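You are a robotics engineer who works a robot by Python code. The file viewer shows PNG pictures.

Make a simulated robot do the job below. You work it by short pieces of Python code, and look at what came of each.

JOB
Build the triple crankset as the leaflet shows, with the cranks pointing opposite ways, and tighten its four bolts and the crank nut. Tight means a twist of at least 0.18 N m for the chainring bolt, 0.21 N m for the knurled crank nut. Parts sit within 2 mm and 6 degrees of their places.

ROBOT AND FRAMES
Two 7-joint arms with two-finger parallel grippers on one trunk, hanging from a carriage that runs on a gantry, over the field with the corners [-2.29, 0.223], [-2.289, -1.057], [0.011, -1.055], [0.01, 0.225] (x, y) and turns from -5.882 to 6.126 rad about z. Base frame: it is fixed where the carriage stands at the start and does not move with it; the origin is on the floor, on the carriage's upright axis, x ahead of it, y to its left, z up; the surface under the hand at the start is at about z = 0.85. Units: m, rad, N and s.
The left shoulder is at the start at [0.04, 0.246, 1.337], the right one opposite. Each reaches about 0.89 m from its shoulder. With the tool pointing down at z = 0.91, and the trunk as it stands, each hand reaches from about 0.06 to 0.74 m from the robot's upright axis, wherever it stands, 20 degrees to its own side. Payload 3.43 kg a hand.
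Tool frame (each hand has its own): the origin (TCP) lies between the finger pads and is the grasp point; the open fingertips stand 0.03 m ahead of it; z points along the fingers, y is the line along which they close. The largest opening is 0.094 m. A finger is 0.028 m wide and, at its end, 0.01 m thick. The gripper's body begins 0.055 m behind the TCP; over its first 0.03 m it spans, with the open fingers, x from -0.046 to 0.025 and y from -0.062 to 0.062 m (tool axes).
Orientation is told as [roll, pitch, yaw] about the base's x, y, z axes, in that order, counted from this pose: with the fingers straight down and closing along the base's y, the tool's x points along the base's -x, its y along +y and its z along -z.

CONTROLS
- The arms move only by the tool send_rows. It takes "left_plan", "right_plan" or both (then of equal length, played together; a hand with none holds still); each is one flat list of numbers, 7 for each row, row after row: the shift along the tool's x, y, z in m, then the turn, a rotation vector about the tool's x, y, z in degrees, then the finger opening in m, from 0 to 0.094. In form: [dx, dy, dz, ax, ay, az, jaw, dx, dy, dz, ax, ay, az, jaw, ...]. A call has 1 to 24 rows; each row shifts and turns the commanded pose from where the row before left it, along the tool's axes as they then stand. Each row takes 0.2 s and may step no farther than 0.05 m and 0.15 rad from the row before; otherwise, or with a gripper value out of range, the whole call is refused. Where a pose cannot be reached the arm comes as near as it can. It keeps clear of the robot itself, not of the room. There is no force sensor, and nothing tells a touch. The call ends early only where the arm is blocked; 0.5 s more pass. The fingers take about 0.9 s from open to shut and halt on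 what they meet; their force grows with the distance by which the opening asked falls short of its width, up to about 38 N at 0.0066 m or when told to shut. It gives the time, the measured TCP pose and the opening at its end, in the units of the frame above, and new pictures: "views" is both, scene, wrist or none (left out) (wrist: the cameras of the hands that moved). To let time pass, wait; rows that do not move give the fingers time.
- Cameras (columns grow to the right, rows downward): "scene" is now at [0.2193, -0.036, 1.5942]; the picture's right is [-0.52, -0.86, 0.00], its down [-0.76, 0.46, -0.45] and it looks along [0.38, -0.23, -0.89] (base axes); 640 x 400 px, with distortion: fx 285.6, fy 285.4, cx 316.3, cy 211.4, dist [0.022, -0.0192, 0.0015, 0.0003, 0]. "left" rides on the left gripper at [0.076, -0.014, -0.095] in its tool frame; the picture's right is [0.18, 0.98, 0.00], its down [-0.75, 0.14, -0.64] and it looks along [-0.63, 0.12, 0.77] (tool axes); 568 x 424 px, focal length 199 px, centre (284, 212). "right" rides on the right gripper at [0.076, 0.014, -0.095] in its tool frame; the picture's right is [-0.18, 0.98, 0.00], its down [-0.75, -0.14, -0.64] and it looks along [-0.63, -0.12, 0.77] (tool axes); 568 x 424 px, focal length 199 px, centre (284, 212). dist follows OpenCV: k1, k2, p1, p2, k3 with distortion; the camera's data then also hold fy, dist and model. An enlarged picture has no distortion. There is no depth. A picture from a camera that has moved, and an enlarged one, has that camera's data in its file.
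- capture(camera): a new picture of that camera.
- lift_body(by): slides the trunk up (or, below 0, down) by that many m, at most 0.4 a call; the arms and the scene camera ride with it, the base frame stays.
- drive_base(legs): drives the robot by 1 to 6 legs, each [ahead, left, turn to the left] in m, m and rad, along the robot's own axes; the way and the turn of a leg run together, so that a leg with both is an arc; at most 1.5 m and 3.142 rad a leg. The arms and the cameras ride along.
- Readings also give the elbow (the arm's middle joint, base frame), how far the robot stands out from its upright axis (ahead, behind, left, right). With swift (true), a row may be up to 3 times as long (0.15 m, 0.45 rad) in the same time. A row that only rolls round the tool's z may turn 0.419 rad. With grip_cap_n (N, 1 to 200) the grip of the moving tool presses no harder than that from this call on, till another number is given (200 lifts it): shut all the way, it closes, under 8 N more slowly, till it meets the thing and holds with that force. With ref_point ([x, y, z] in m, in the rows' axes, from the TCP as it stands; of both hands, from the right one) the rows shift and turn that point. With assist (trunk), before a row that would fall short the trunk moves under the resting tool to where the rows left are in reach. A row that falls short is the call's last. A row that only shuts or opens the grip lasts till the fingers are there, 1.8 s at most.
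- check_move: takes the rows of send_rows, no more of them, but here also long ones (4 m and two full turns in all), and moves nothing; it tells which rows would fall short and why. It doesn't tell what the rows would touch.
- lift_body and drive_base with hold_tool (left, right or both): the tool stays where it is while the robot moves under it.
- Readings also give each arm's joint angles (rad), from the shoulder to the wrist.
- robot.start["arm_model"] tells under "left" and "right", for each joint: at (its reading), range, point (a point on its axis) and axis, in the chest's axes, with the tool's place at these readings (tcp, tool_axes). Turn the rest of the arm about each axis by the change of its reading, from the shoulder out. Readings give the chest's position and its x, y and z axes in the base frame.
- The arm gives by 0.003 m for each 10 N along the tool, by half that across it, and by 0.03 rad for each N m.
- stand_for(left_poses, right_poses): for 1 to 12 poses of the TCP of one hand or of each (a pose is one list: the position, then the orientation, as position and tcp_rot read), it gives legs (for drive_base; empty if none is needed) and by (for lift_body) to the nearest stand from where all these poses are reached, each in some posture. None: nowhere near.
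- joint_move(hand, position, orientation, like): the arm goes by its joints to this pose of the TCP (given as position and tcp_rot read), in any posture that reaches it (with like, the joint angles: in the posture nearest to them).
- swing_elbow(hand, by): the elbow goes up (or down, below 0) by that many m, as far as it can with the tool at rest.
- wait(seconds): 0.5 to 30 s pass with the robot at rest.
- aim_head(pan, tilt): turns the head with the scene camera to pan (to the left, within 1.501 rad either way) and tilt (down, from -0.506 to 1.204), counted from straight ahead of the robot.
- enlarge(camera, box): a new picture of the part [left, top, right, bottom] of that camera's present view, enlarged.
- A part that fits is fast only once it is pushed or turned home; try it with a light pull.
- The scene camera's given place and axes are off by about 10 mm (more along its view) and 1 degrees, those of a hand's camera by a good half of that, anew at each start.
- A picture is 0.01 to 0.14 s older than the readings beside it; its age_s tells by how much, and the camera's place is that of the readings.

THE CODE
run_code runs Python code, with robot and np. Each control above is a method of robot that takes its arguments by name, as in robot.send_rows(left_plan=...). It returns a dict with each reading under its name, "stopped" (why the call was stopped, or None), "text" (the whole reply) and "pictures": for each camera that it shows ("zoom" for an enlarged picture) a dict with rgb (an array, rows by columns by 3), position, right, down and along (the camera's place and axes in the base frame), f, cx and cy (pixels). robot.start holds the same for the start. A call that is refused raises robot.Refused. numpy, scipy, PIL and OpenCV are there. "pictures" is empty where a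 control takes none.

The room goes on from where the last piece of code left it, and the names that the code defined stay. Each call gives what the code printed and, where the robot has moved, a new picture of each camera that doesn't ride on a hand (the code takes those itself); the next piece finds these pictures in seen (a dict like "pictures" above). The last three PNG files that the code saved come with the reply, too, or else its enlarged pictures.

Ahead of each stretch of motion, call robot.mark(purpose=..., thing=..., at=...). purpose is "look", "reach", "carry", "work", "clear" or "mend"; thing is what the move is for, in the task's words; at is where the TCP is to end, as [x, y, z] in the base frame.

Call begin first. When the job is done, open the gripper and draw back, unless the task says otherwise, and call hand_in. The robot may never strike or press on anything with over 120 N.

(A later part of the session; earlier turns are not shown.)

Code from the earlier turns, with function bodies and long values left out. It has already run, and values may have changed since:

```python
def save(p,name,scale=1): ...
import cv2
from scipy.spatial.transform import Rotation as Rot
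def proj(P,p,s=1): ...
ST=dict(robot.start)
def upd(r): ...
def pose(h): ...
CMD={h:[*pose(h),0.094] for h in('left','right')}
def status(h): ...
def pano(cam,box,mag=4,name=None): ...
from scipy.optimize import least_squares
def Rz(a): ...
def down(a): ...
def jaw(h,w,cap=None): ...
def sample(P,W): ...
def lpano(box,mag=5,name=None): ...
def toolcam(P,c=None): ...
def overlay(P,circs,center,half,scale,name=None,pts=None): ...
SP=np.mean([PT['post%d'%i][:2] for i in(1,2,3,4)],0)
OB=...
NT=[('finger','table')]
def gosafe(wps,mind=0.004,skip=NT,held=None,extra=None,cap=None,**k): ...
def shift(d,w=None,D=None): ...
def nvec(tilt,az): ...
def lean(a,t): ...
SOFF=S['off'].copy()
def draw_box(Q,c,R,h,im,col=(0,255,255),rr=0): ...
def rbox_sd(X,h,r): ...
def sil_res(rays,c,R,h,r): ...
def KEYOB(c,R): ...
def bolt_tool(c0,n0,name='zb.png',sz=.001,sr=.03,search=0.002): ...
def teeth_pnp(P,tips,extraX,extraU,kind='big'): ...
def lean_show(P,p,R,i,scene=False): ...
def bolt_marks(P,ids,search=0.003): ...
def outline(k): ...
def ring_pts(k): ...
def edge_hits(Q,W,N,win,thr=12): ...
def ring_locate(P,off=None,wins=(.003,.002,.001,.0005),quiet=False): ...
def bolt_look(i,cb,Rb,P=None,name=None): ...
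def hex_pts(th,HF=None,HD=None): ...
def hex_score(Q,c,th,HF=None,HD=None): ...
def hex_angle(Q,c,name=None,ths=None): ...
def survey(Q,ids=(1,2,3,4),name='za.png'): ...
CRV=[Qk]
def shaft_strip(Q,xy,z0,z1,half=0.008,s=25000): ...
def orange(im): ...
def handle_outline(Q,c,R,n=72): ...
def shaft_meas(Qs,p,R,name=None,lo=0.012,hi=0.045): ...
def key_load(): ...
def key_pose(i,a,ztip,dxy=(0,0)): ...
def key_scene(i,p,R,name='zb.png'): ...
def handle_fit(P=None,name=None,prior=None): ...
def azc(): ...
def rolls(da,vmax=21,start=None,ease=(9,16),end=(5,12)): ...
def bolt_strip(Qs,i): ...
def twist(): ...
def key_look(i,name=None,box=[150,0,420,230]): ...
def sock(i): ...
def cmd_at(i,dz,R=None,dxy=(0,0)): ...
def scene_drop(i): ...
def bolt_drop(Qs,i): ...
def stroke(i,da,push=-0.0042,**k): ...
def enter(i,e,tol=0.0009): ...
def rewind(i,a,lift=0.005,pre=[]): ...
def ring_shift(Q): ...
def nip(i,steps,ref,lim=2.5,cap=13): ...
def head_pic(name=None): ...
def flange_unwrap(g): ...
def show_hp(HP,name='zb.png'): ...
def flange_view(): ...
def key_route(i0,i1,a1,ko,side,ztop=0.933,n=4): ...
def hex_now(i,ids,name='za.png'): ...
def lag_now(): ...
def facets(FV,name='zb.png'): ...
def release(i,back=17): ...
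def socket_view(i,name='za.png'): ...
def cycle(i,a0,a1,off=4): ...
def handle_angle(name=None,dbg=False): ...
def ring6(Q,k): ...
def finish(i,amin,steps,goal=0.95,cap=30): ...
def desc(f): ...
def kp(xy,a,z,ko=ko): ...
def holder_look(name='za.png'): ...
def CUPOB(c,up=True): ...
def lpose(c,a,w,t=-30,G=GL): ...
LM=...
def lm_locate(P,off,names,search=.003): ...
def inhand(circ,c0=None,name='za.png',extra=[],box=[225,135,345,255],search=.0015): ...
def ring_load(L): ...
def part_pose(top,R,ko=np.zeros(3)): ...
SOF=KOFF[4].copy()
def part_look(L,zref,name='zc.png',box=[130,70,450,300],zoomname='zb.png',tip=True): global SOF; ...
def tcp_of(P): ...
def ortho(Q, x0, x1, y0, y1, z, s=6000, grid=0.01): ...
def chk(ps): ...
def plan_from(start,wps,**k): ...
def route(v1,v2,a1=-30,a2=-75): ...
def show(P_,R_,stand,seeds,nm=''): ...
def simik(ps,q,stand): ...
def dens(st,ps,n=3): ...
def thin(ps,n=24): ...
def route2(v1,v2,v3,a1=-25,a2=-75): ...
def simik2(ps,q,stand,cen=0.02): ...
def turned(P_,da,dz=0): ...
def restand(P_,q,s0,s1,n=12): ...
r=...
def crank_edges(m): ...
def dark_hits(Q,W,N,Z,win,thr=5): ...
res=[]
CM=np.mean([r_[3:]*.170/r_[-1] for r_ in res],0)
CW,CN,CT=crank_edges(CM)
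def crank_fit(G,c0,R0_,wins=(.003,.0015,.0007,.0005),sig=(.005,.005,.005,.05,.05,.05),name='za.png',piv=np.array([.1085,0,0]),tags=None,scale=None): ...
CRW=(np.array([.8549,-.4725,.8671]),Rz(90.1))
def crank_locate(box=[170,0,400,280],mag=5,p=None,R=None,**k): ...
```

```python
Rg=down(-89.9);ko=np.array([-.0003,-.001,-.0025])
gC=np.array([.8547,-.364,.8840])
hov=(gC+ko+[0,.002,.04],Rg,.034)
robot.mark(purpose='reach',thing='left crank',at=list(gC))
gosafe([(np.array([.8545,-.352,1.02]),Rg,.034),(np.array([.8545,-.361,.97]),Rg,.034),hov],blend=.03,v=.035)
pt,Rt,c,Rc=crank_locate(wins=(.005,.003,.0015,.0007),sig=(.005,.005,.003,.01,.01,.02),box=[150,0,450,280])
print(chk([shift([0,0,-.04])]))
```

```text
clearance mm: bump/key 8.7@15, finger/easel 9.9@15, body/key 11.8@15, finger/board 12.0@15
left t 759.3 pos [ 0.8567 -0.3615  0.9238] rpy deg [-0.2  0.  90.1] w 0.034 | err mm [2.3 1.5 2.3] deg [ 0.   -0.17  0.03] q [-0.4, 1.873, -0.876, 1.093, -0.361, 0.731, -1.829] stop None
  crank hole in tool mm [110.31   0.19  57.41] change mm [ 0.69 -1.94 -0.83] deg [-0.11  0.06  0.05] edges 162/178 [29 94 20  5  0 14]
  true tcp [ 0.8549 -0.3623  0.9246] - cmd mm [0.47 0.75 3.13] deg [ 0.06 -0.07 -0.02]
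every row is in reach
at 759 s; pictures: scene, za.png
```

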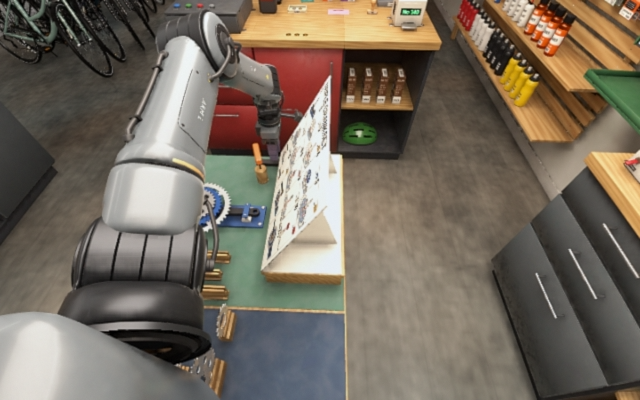

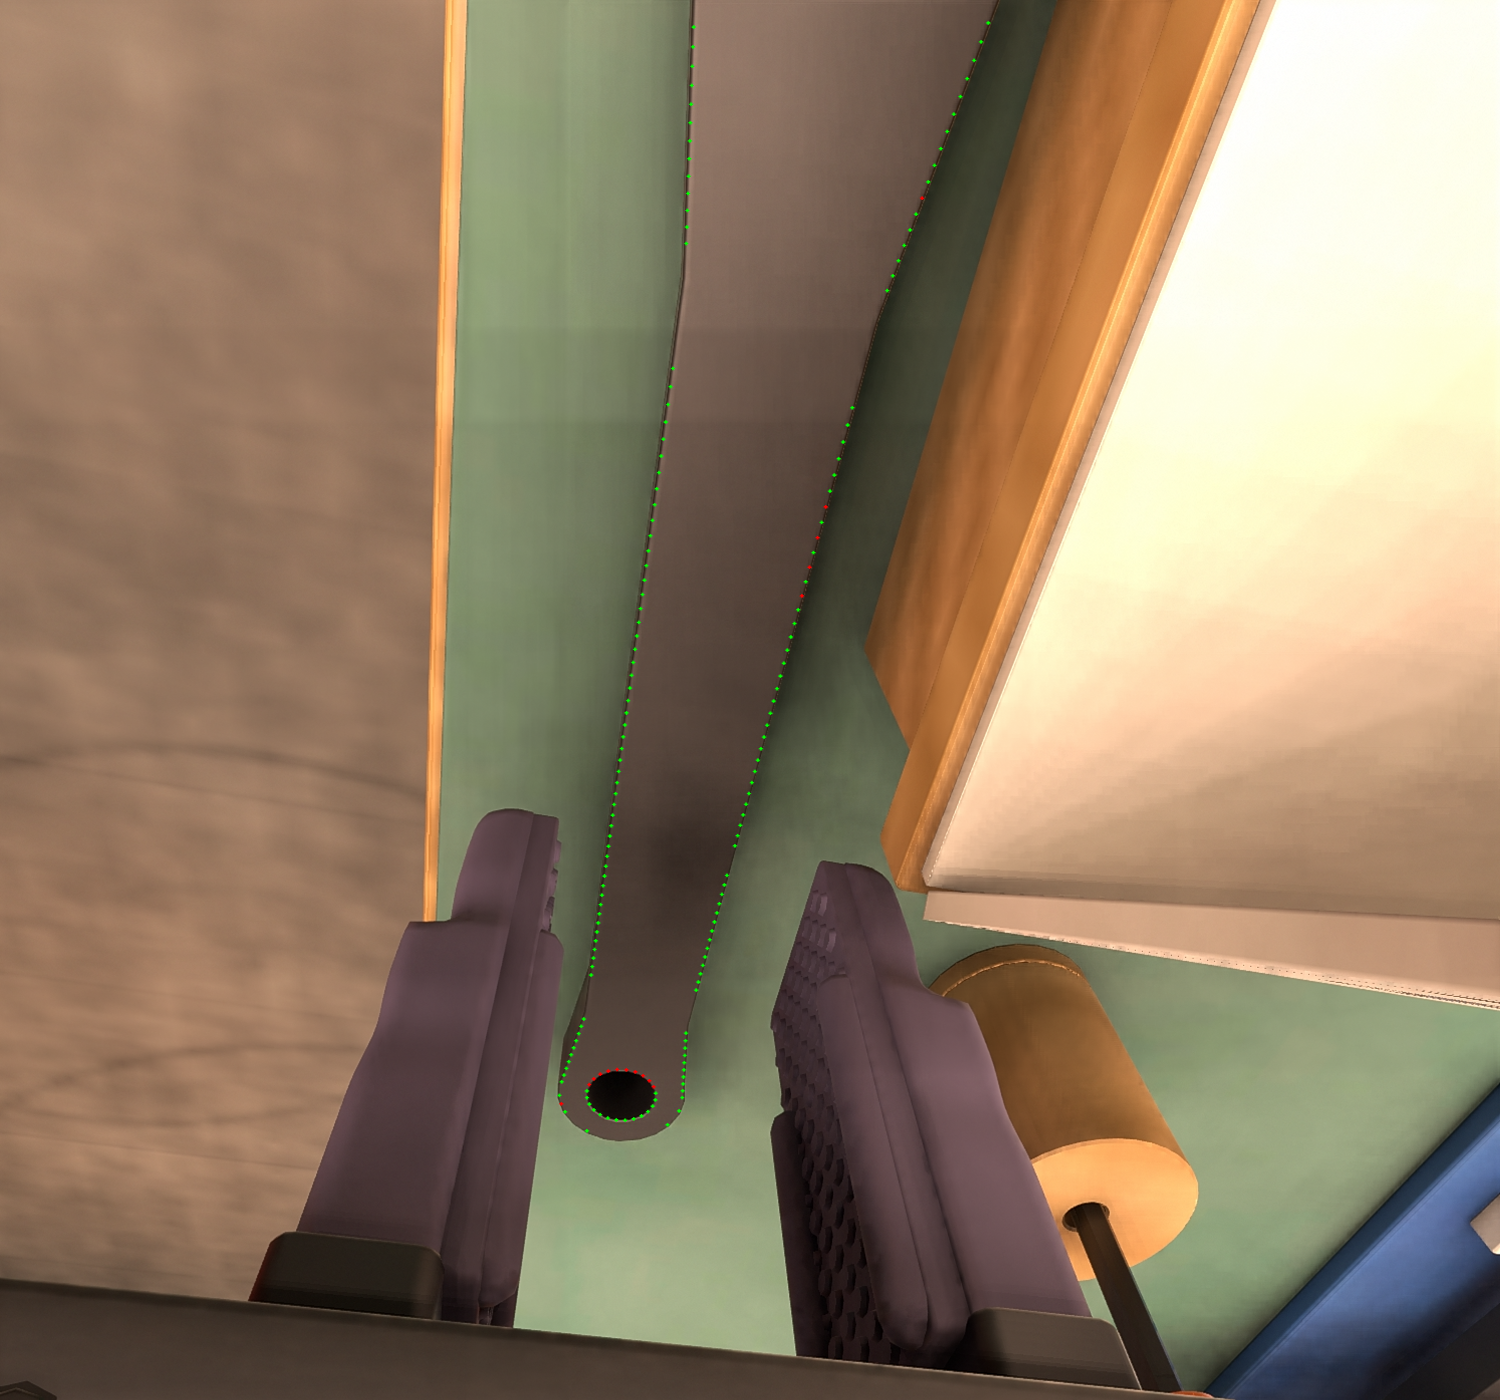

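```python
gosafe([shift([0,-.0010,-.0408],w=.032)],v=.018,skip=NT+[('finger','crankL')])
pt,Rt,c,Rc=crank_locate(wins=(.004,.002,.001,.0006),sig=(.005,.005,.003,.01,.01,.02),box=[170,0,430,280])
```

```text
clearance mm: body/board 4.9@9, finger/easel 7.9@9, bump/key 8.5@9, finger/board 10.1@9
left t 760.8 pos [ 0.8555 -0.3621  0.8818] rpy deg [-0.1 -0.1 90.1] w 0.032 | err mm [1.1 1.9 1.1] deg [ 0.06 -0.06  0.03] q [-0.613, 1.778, -0.648, 1.005, -0.394, 0.702, -1.869] stop None
  crank hole in tool mm [110.71  -0.44  15.99] change mm [-0.29 -1.28 -1.54] deg [-0.2   0.08  0.01] edges 149/171 [24 91 20  4  0 10]
  true tcp [ 0.8543 -0.3618  0.8833] - cmd mm [-0.12  2.17  2.64] deg [0.13 0.15 0.02]
at 761 s; pictures: scene, za.png
```

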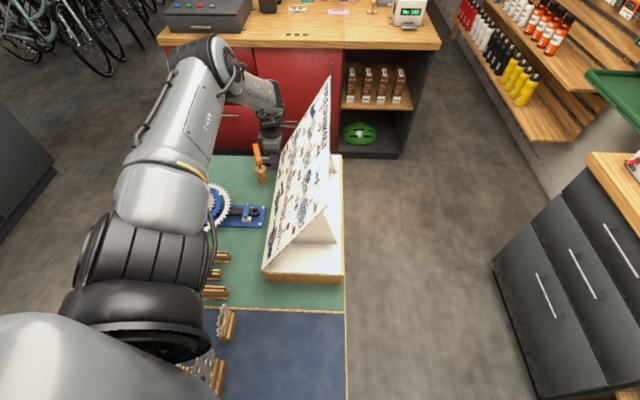

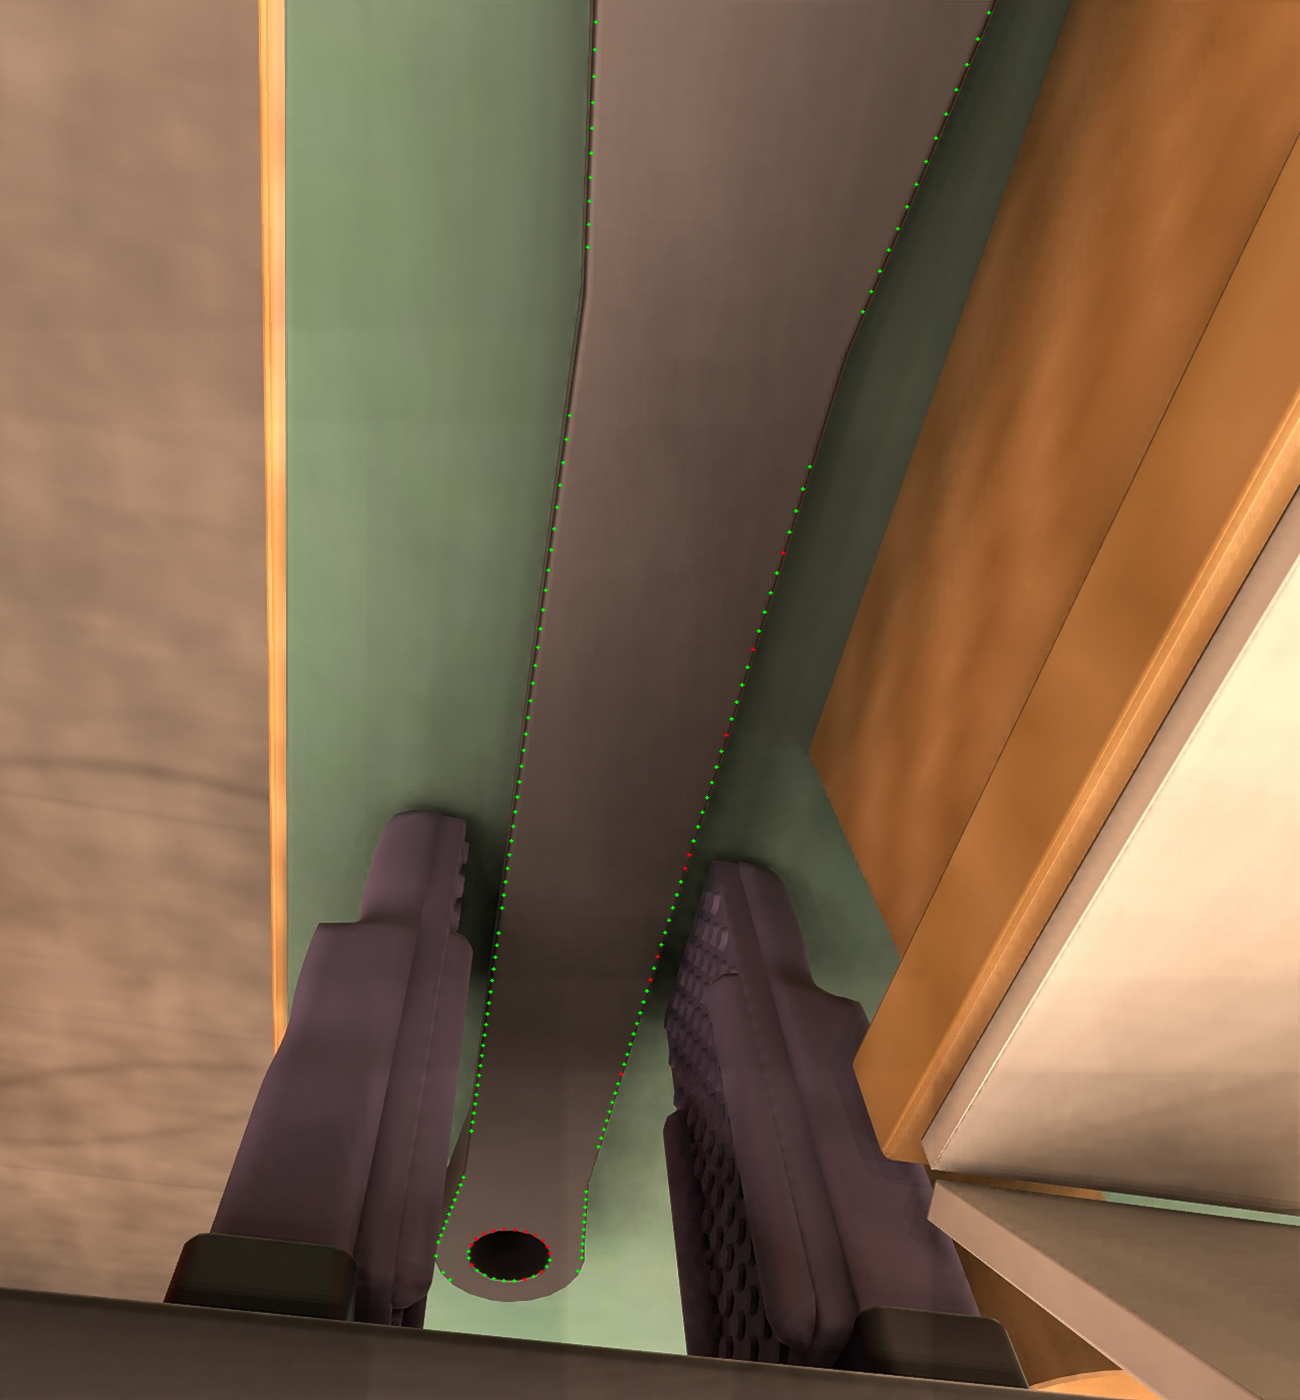

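```python
C_pre=(c.copy(),Rc.copy())
jaw('left',0.0,cap=200)
G=lpano([170,0,430,280],5);c,Rc=crank_fit(G,c,Rc,wins=(.002,.001,.0006),sig=(.002,.002,.001,.02,.01,.03));C_tab=(c.copy(),Rc.copy());G_tab=G
print(Rc.round(4))
```

```text
left t 761.6 pos [ 0.8555 -0.3622  0.8819] rpy deg [-0.1 -0.1 90.1] w 0.0213 | err mm [1.1 1.8 1.2] deg [ 0.06 -0.06  0.03] q [-0.611, 1.78, -0.648, 1.007, -0.393, 0.702, -1.869] stop None
  crank hole in tool mm [110.73  -0.39  15.67] change mm [-0.02  0.25  0.27] deg [-0.91  0.03  0.11] edges 106/132 [24 64 10  1  0  7]
[[-1.      0.0016 -0.0028]
 [ 0.0016  0.9998  0.0184]
 [ 0.0028  0.0184 -0.9998]]
at 762 s; pictures: scene, za.png
```

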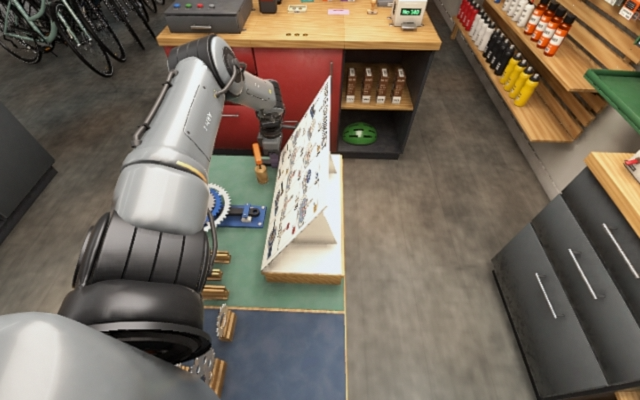

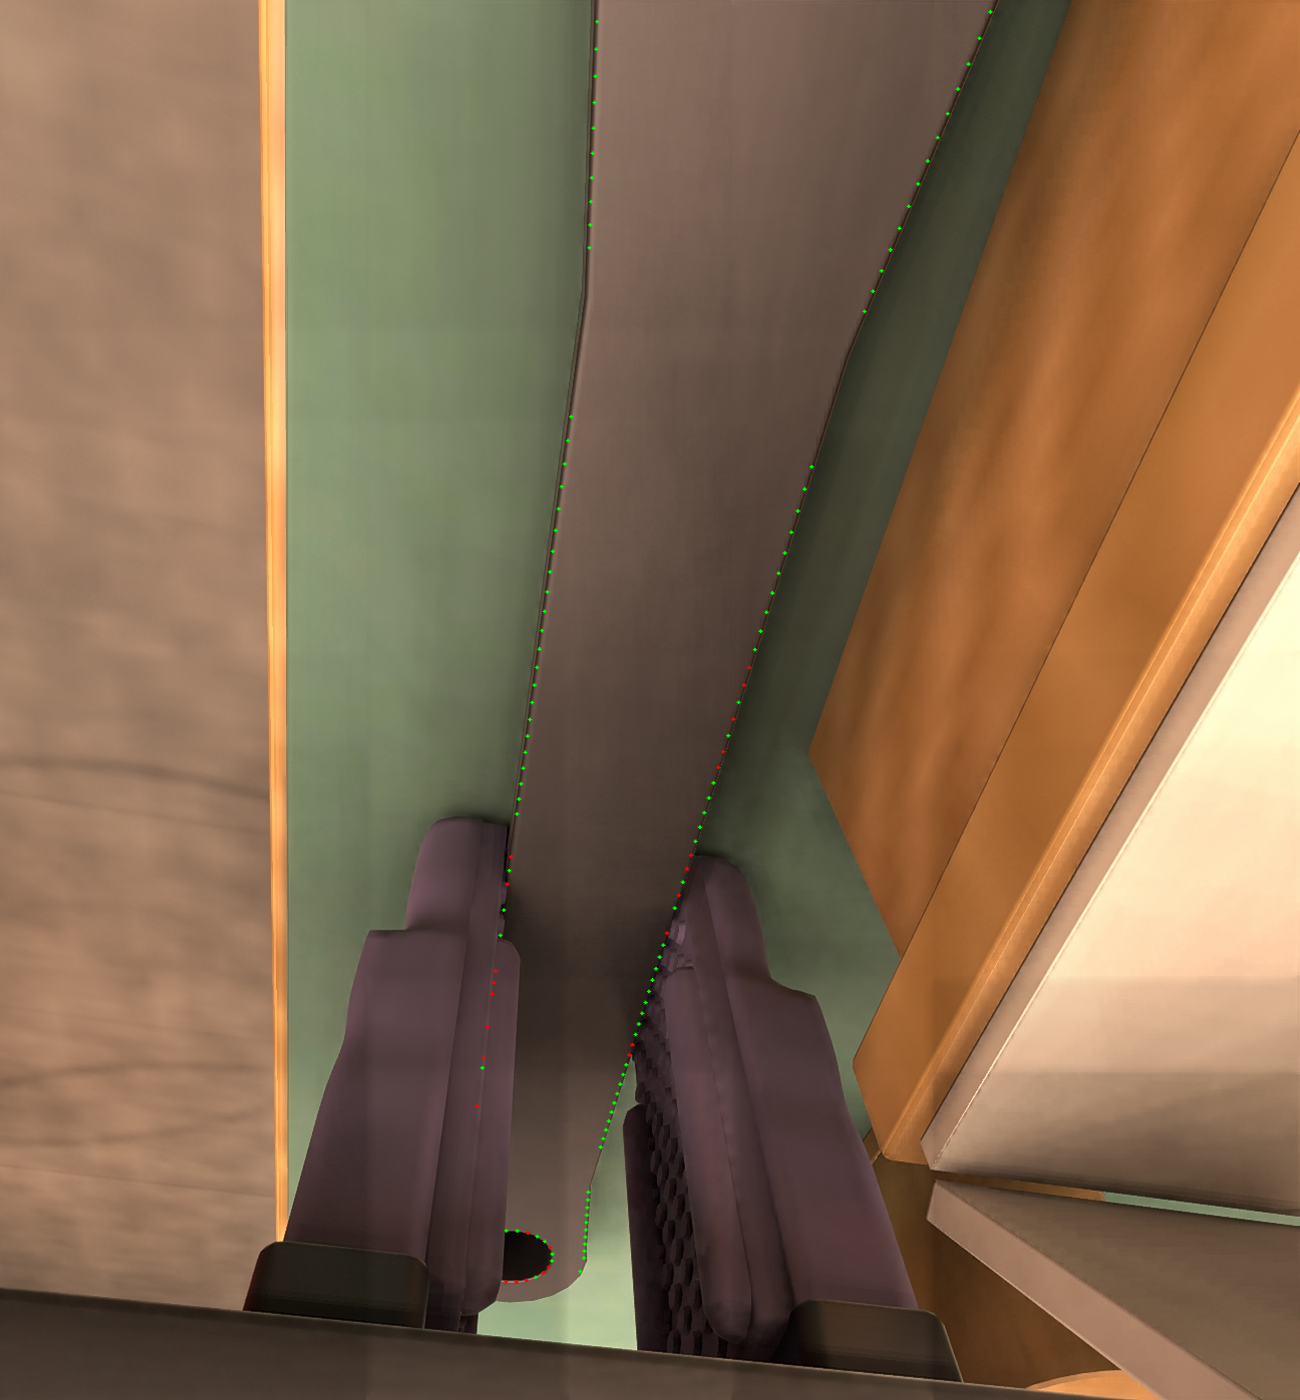

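```python
OB.pop('crankL');LM.pop('pedal',None)
Rc0=C_pre[1];c0=C_pre[0]
CLOAD=np.vstack([CW[CT<5]*[1,1.03,1]-[0,0,h] for h in(0,.008,.016)])@Rc0.T+c0
pC=CMD['left'][0]
robot.mark(purpose='carry',thing='left crank',at=[.862,-.335,1.02])
gosafe([(pC+[.002,0,.008],Rg,0),(pC+[.008,.002,.035],Rg,0),(np.array([.863,-.352,.97]),Rg,0),(np.array([.863,-.335,1.018]),Rg,0)],held=.0213,extra=CLOAD,skip=NT+[('load','table')],mind=-.001,v=.03,blend=.012)
G=lpano([170,0,430,280],5);c,Rc=crank_fit(G,C_tab[0],Rc0,wins=(.003,.0015,.0006),sig=(.002,.002,.001,.002,.03,.03))
```

```text
clearance mm: load/easel 1.6@0, body/board 7.6@0, load/board 9.0@13, finger/easel 9.1@0
left t 763.6 pos [ 0.8655 -0.3344  1.0192] rpy deg [-0.1 -0.1 90.1] w 0.0211 | err mm [2.5 0.6 1.2] deg [ 0.11 -0.11  0.03] q [-0.178, 2.051, -1.14, 1.159, -0.323, 0.867, -1.833] stop None
  crank hole in tool mm [110.69  -0.36  15.91] change mm [ 0.04  0.2  -0.23] deg [-0.01 -0.    0.09] edges 113/128 [24 73  9  0  0  7]
at 764 s; pictures: scene, za.png
```

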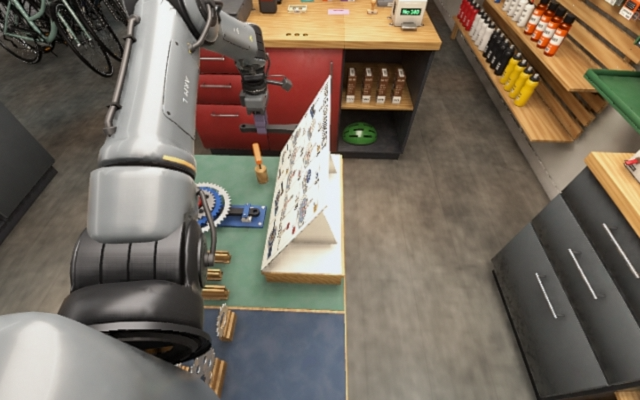

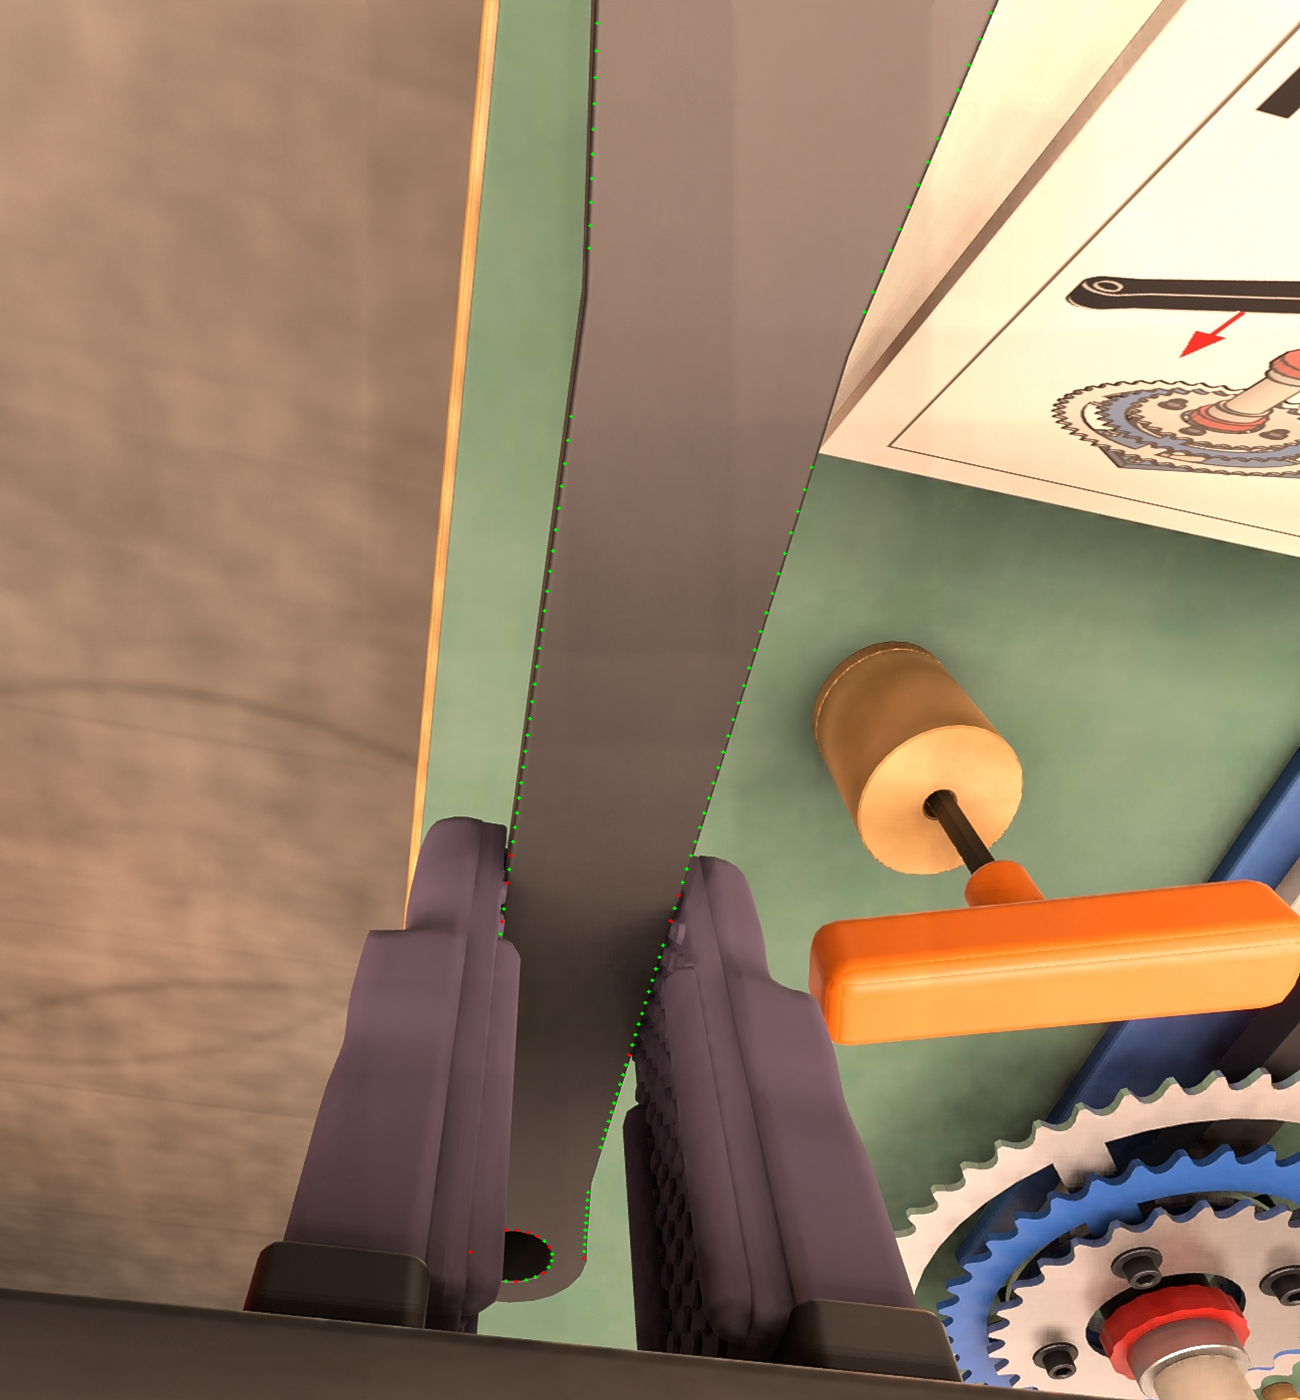

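```python
C_in=(c.copy(),Rc.copy())
pr0,Rr0=pose('left');cm0=list(CMD['left'])
robot.mark(purpose='carry',thing='left crank',at=[.785,0.0,1.07])
r=upd(robot.lift_body(by=0.05));print(r['stopped']);status('left')
if not r['stopped']:
    r=upd(robot.drive_base(legs=[[0,0,0.392]]));print(r['text'][:900])
pr1,Rr1=pose('left');Dz=Rr1@Rr0.T;yaw=np.degrees(np.arctan2(Dz[1,0],Dz[0,0]));print('yaw',yaw)
CMD['left']=[pr1+Rz(yaw)@(cm0[0]-pr0),Rz(yaw)@cm0[1],0.];status('left')
stand=list(ST['chest position'])+[np.degrees(ST['robot x, y, heading'][2])]
```

```text
None
left t 764.8 pos [ 0.8648 -0.3328  1.0685] rpy deg [-0.1 -0.1 90.1] w 0.0211 | err mm [ 1.8  2.2 50.5] deg [ 0.11 -0.11  0.03] q [-0.162, 2.047, -1.134, 1.159, -0.354, 0.862, -1.855] stop None
time: 766.5
left_position: [0.7852, 0.0011, 1.0706]
left_tcp_rot: [-0.002, 0.004, 1.971]
left_width: 0.0211
left_joint angles: [-0.154, 2.047, -1.14, 1.157, -0.351, 0.864, -1.855]
left_elbow: [0.5029, -0.1011, 1.4615]
right_position: [-0.0974, -0.7891, 1.2087]
right_tcp_rot: [-0.001, 0.0, -0.959]
right_width: 0.094
right_joint angles: [-0.216, 1.983, 0.646, 2.506, -1.457, 0.555, 2.716]
right_elbow: [-0.3892, -0.7548, 1.475]
trunk travel left (down, up): [-0.646, 0.135]
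robot x, y, heading: [0.0039, -0.3601, -0.956]
stands out: [0.343, 0.094, 0.901, 0.626]
chest position: [0.0031, -0.3644, 1.3337]
chest axes: [[0.5733, -0.8193, 0.0], [0.8193, 0.5733, -0.0002], [0.0002, 0.0002, 1.0]]
head pan, tilt: [1.398, 0.922]
yaw 22.803722518893736
left t 766.5 pos [0.7852 0.0011 1.0706] rpy deg [ -0.1   0.2 112.9] w 0.0211 | err mm [2.1 1.5 1.2] deg [-0.17 -0.19  0.03] q [-0.154, 2.047, -1.14, 1.157, -0.351, 0.864, -1.855] stop None
at 767 s; pictures: scene
```

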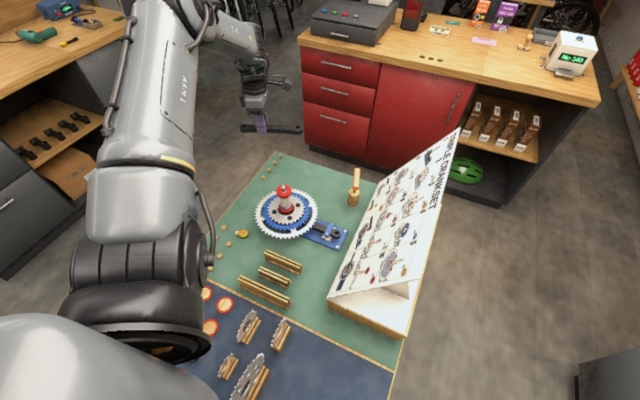

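```python
PS0=pano('scene',[240,160,345,245],6);QS0=ring_locate(PS0,off=SOFF,wins=(.008,.005,.003,.0015,.001));SOFF=PS0['off'].copy()
overlay(QS0,[(np.r_[SP,1.0212],.003,(0,255,255)),(np.r_[SP,.9953],.022,(0,255,0))],np.r_[SP,.99],90,5,'zb.png')
cI,RcI=C_in
Rfin=Rz(90.05)@RcI.T
def crank_pose(z_top,ko=np.zeros(3),R=None):
    R=Rfin if R is None else R;return (np.r_[SP,z_top]-R@cI+ko,R,0.)
end=crank_pose(1.0212+.009+.016,np.array([-.001,-.001,-.002]))
robot.mark(purpose='carry',thing='left crank',at=list(end[0]))
gosafe([(end[0]+[.012,.002,.008],Rfin,0.),end],held=.0211,extra=CLOAD,blend=.012)
G=lpano([110,0,470,280],5,'zc.png')
p,R=ring_locate(G,off=SOF,wins=(.005,.003,.002,.001,.0005));SOF=G['off'].copy()
c,Rc=crank_fit(G,cI,RcI,wins=(.001,.0006),sig=(.002,.002,.001,.002,.03,.03))
print('hole-axis',((p+R@c)[:2]-SP)*1000,'bottom z',(p+R@c)[2]-.016,'deg',np.degrees(Rot.from_matrix(R@Rc@Rz(90).T).as_rotvec()))
```

```text
scene off [ 1.4  1.3 -1.5  0.7 -0.2  1. ] edges 487
  clearance mm: load/thread 12.4@10, load/spindle 19.9@13, load/cupBseat 32.8@13, load/sleeveseat 52.9@13
left t 768.4 pos [ 0.6249 -0.0502  1.06  ] rpy deg [-0.1  0.1 90.2] w 0.0211 | err mm [ 2.5  0.3 -0.4] deg [-0.24 -0.21  0.2 ] q [0.017, 2.377, -1.386, 1.918, -0.161, 0.463, -2.115] stop None
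  true tcp [ 0.623  -0.0505  1.0601] - cmd mm [ 0.54 -0.01 -0.22] deg [-0.29 -0.22  0.29] edges 178/193
  crank hole in tool mm [110.48  -0.32  16.07] change mm [ 0.2   0.04 -0.15] deg [-0.01 -0.01  0.  ] edges 103/125 [21 67  9  0  0  6]
hole-axis [ 0.1395 -0.8923] bottom z 1.0283859980389156 deg [-0.2872 -0.2251  0.348 ]
at 768 s; pictures: scene, zb.png, zc.png, za.png
```

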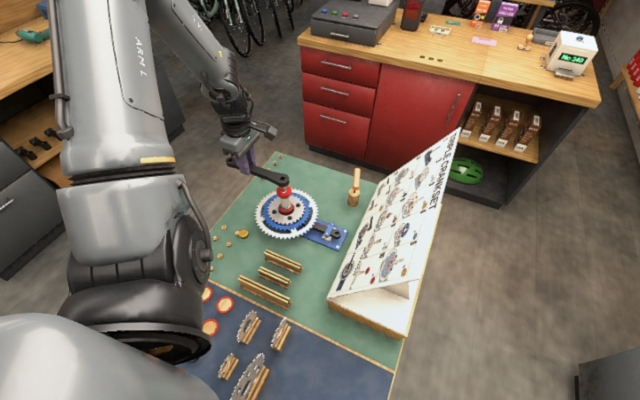

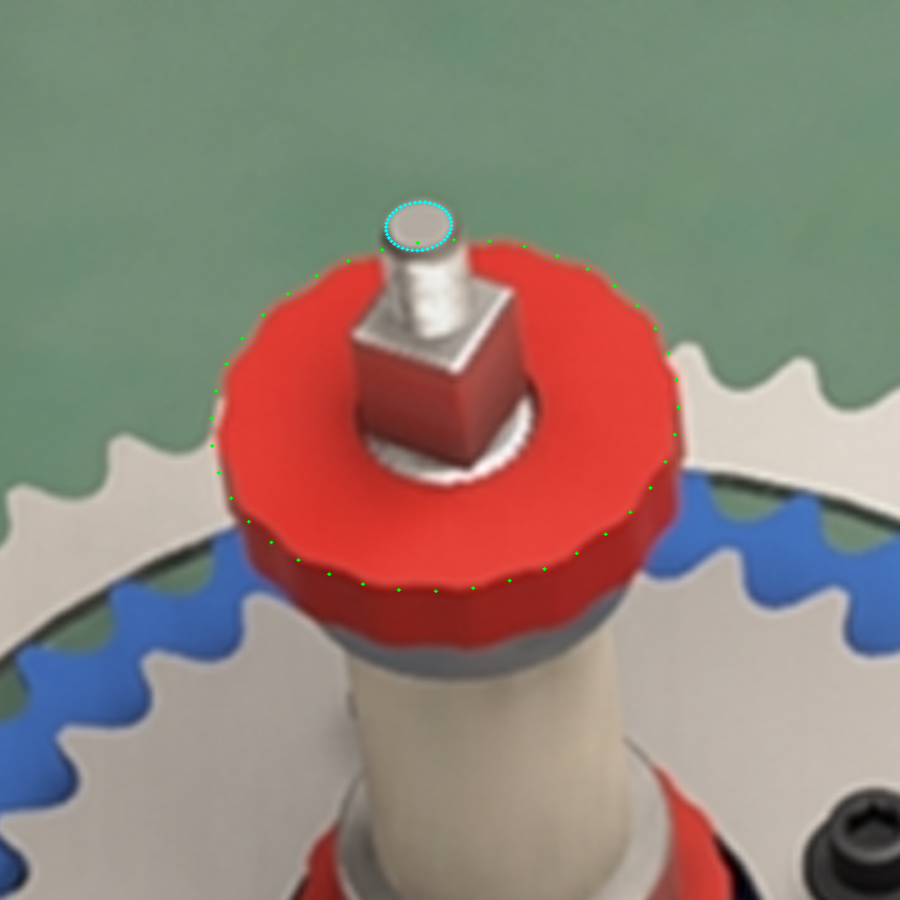

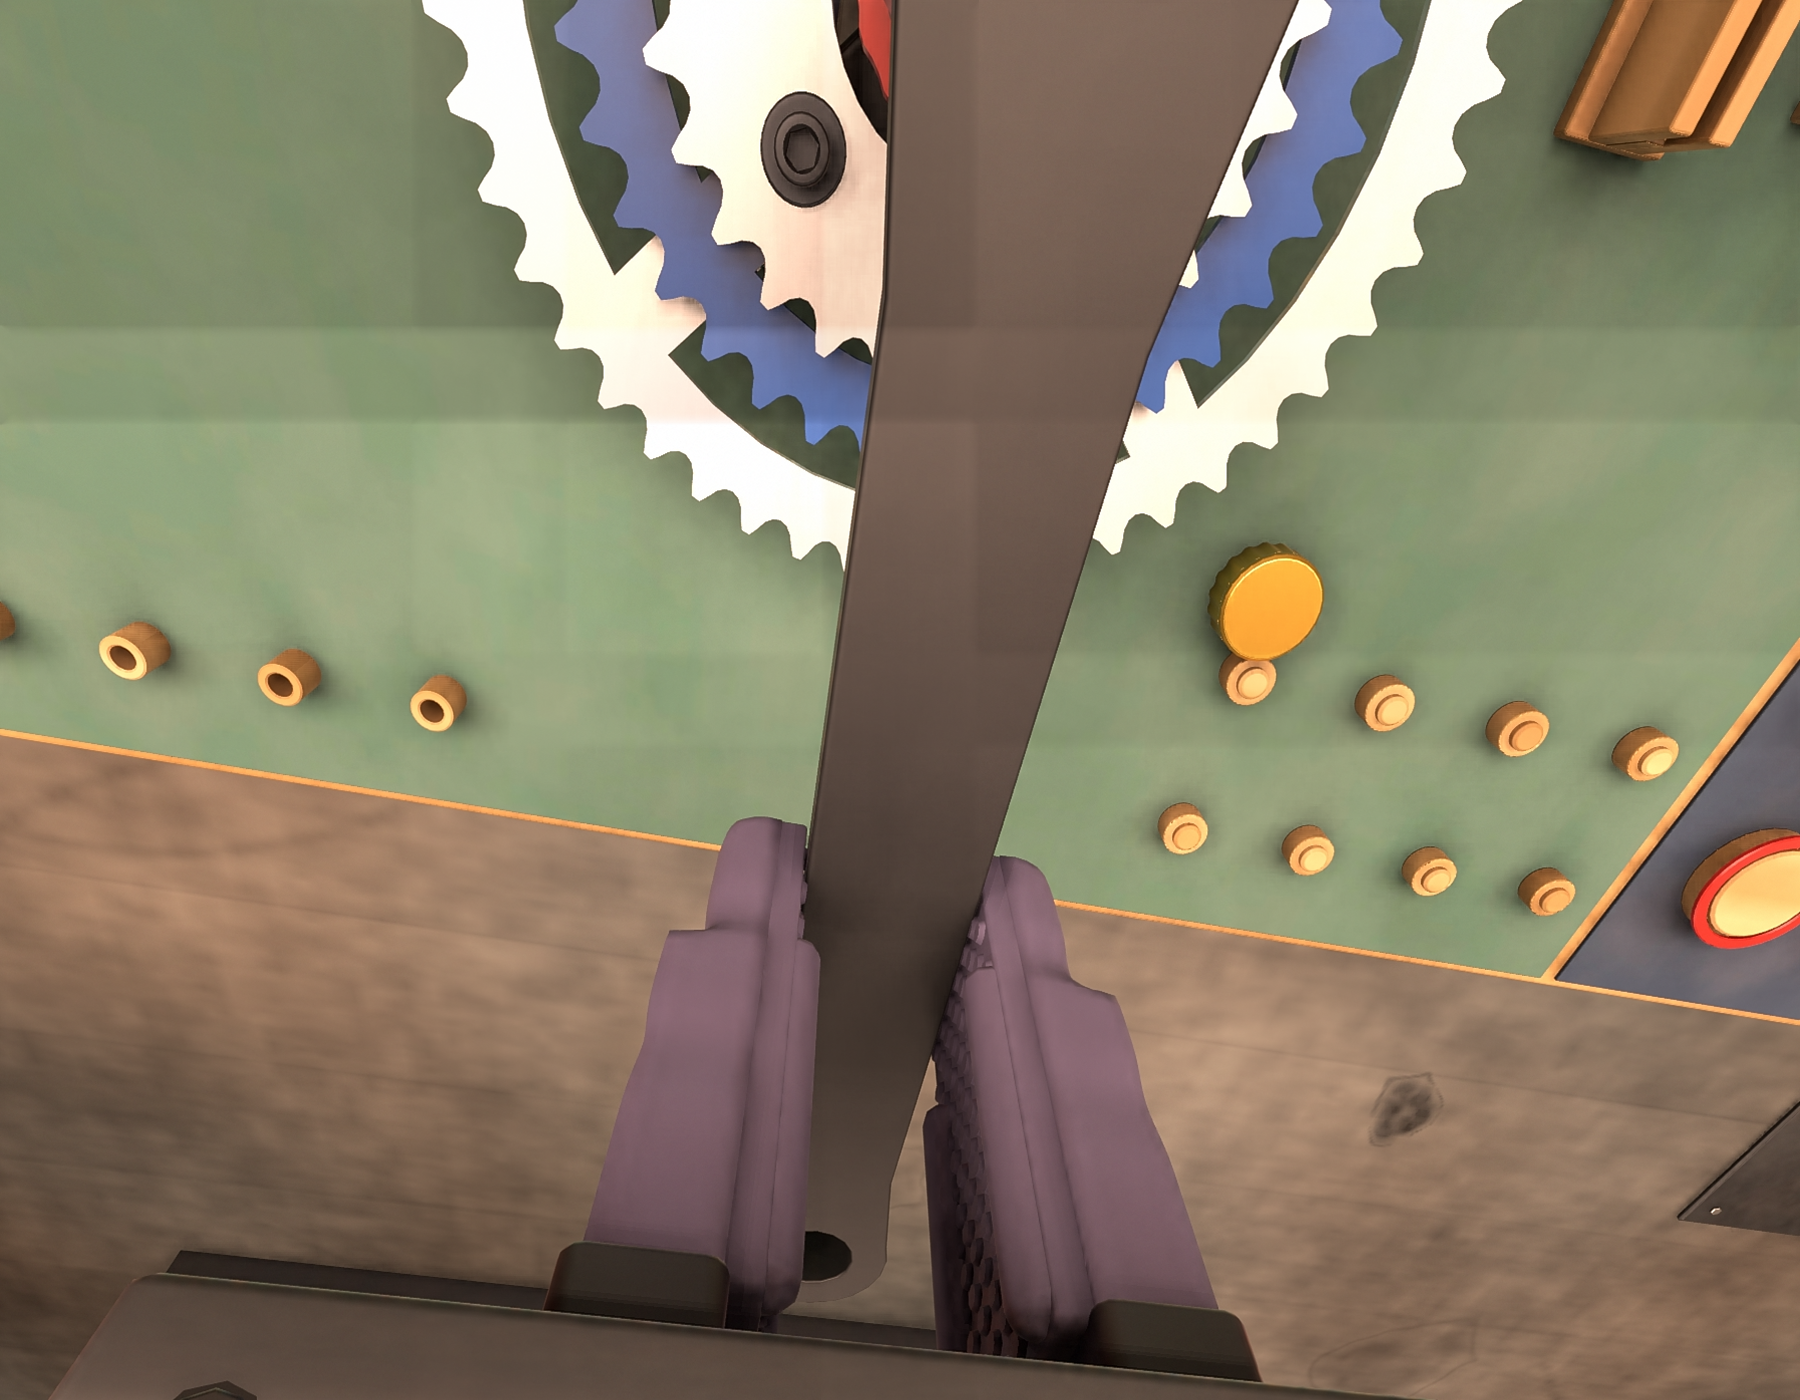

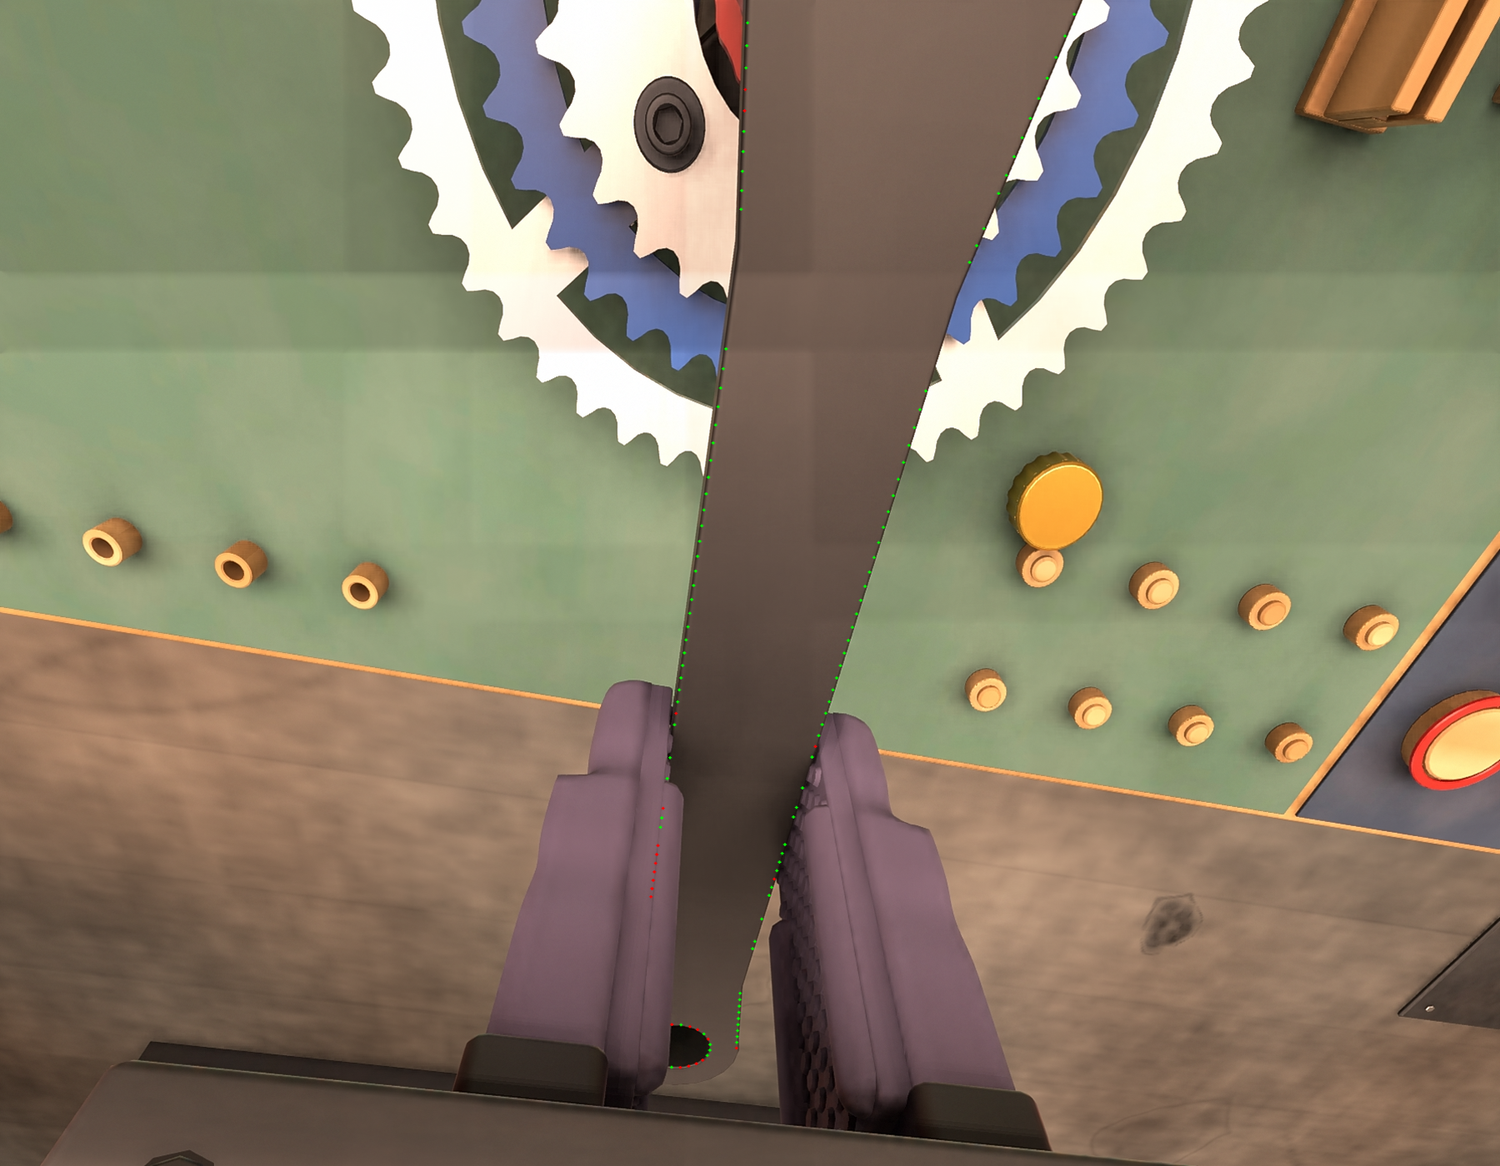

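```python
cI=np.array([.1106,-.00034,.01598])
def sq(h,z=0,n=8):
    t=np.linspace(-h,h,n);o=np.ones(n)*h;return np.c_[np.r_[t,o,t,-o],np.r_[o,t,-o,t],np.full(4*n,z)]
def crank_look(name='zb.png',hand='za.png'):
    global SOF,SOFF
    G=lpano([110,0,470,280],5);p,R=ring_locate(G,off=SOF,wins=(.003,.002,.001,.0005),quiet=True);SOF=G['off'].copy()
    c,Rc=crank_fit(G,cI,RcI,wins=(.002,.001,.0006),sig=(.001,.002,.001,.002,.03,.03),name=hand,scale=.6)
    cw=p+R@c;Rw=R@Rc;bot=cw-.016*Rw[:,2]
    print('  hole bottom-axis mm',((bot[:2]-SP)*1000).round(2),'bottom z %.4f'%bot[2],'deg',np.degrees(Rot.from_matrix(Rw@Rz(90).T).as_rotvec()).round(2),'true-cmd',((p-CMD['left'][0])*1000).round(1))
    P=pano('scene',[235,160,340,245],6);Q=ring_locate(P,off=SOFF,wins=(.003,.0015,.001));SOFF=P['off'].copy()
    u=proj(Q,np.r_[SP,1.012]);s=7;hx,hy=100,75;M=np.array([[s,0,-(u[0]-hx-(-25))*s],[0,s,-(u[1]-hy)*s]])
    im=cv2.warpAffine(np.clip((Q['rgb']/255.)**.7*255,0,255).astype(np.uint8),M,(2*hx*s,2*hy*s),flags=cv2.INTER_CUBIC)
    th=np.linspace(0,2*np.pi,24,endpoint=False)
    for W,col in [(np.vstack([sq(.0065),CW])@Rw.T+cw,(0,255,0)),(np.c_[SP[0]+.003*np.cos(th),SP[1]+.003*np.sin(th),0*th+1.0212],(0,255,255))]:
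        for v in proj(Q,W)@M[:,:2].T+M[:,2]: cv2.circle(im,(int(v[0]*16),int(v[1]*16)),22,col,-1,cv2.LINE_AA,4)
    save({'rgb':im},name);return bot,Rw,p,R,Q
bot,Rw,p,R,Q=crank_look()
```

```text
crank hole in tool mm [110.46  -0.33  16.08] change mm [ 0.14  0.03 -0.12] deg [-0.01  0.01  0.01] edges 104/126 [21 67  9  0  0  7]
  hole bottom-axis mm [ 0.19 -0.97] bottom z 1.0284 deg [-0.3  -0.23  0.35] true-cmd [ 0.5 -0.  -0.2]
  scene off [ 2.   1.3 -1.3  0.6  0.5  0.9] edges 486
at 768 s; pictures: za.png, zb.png
```

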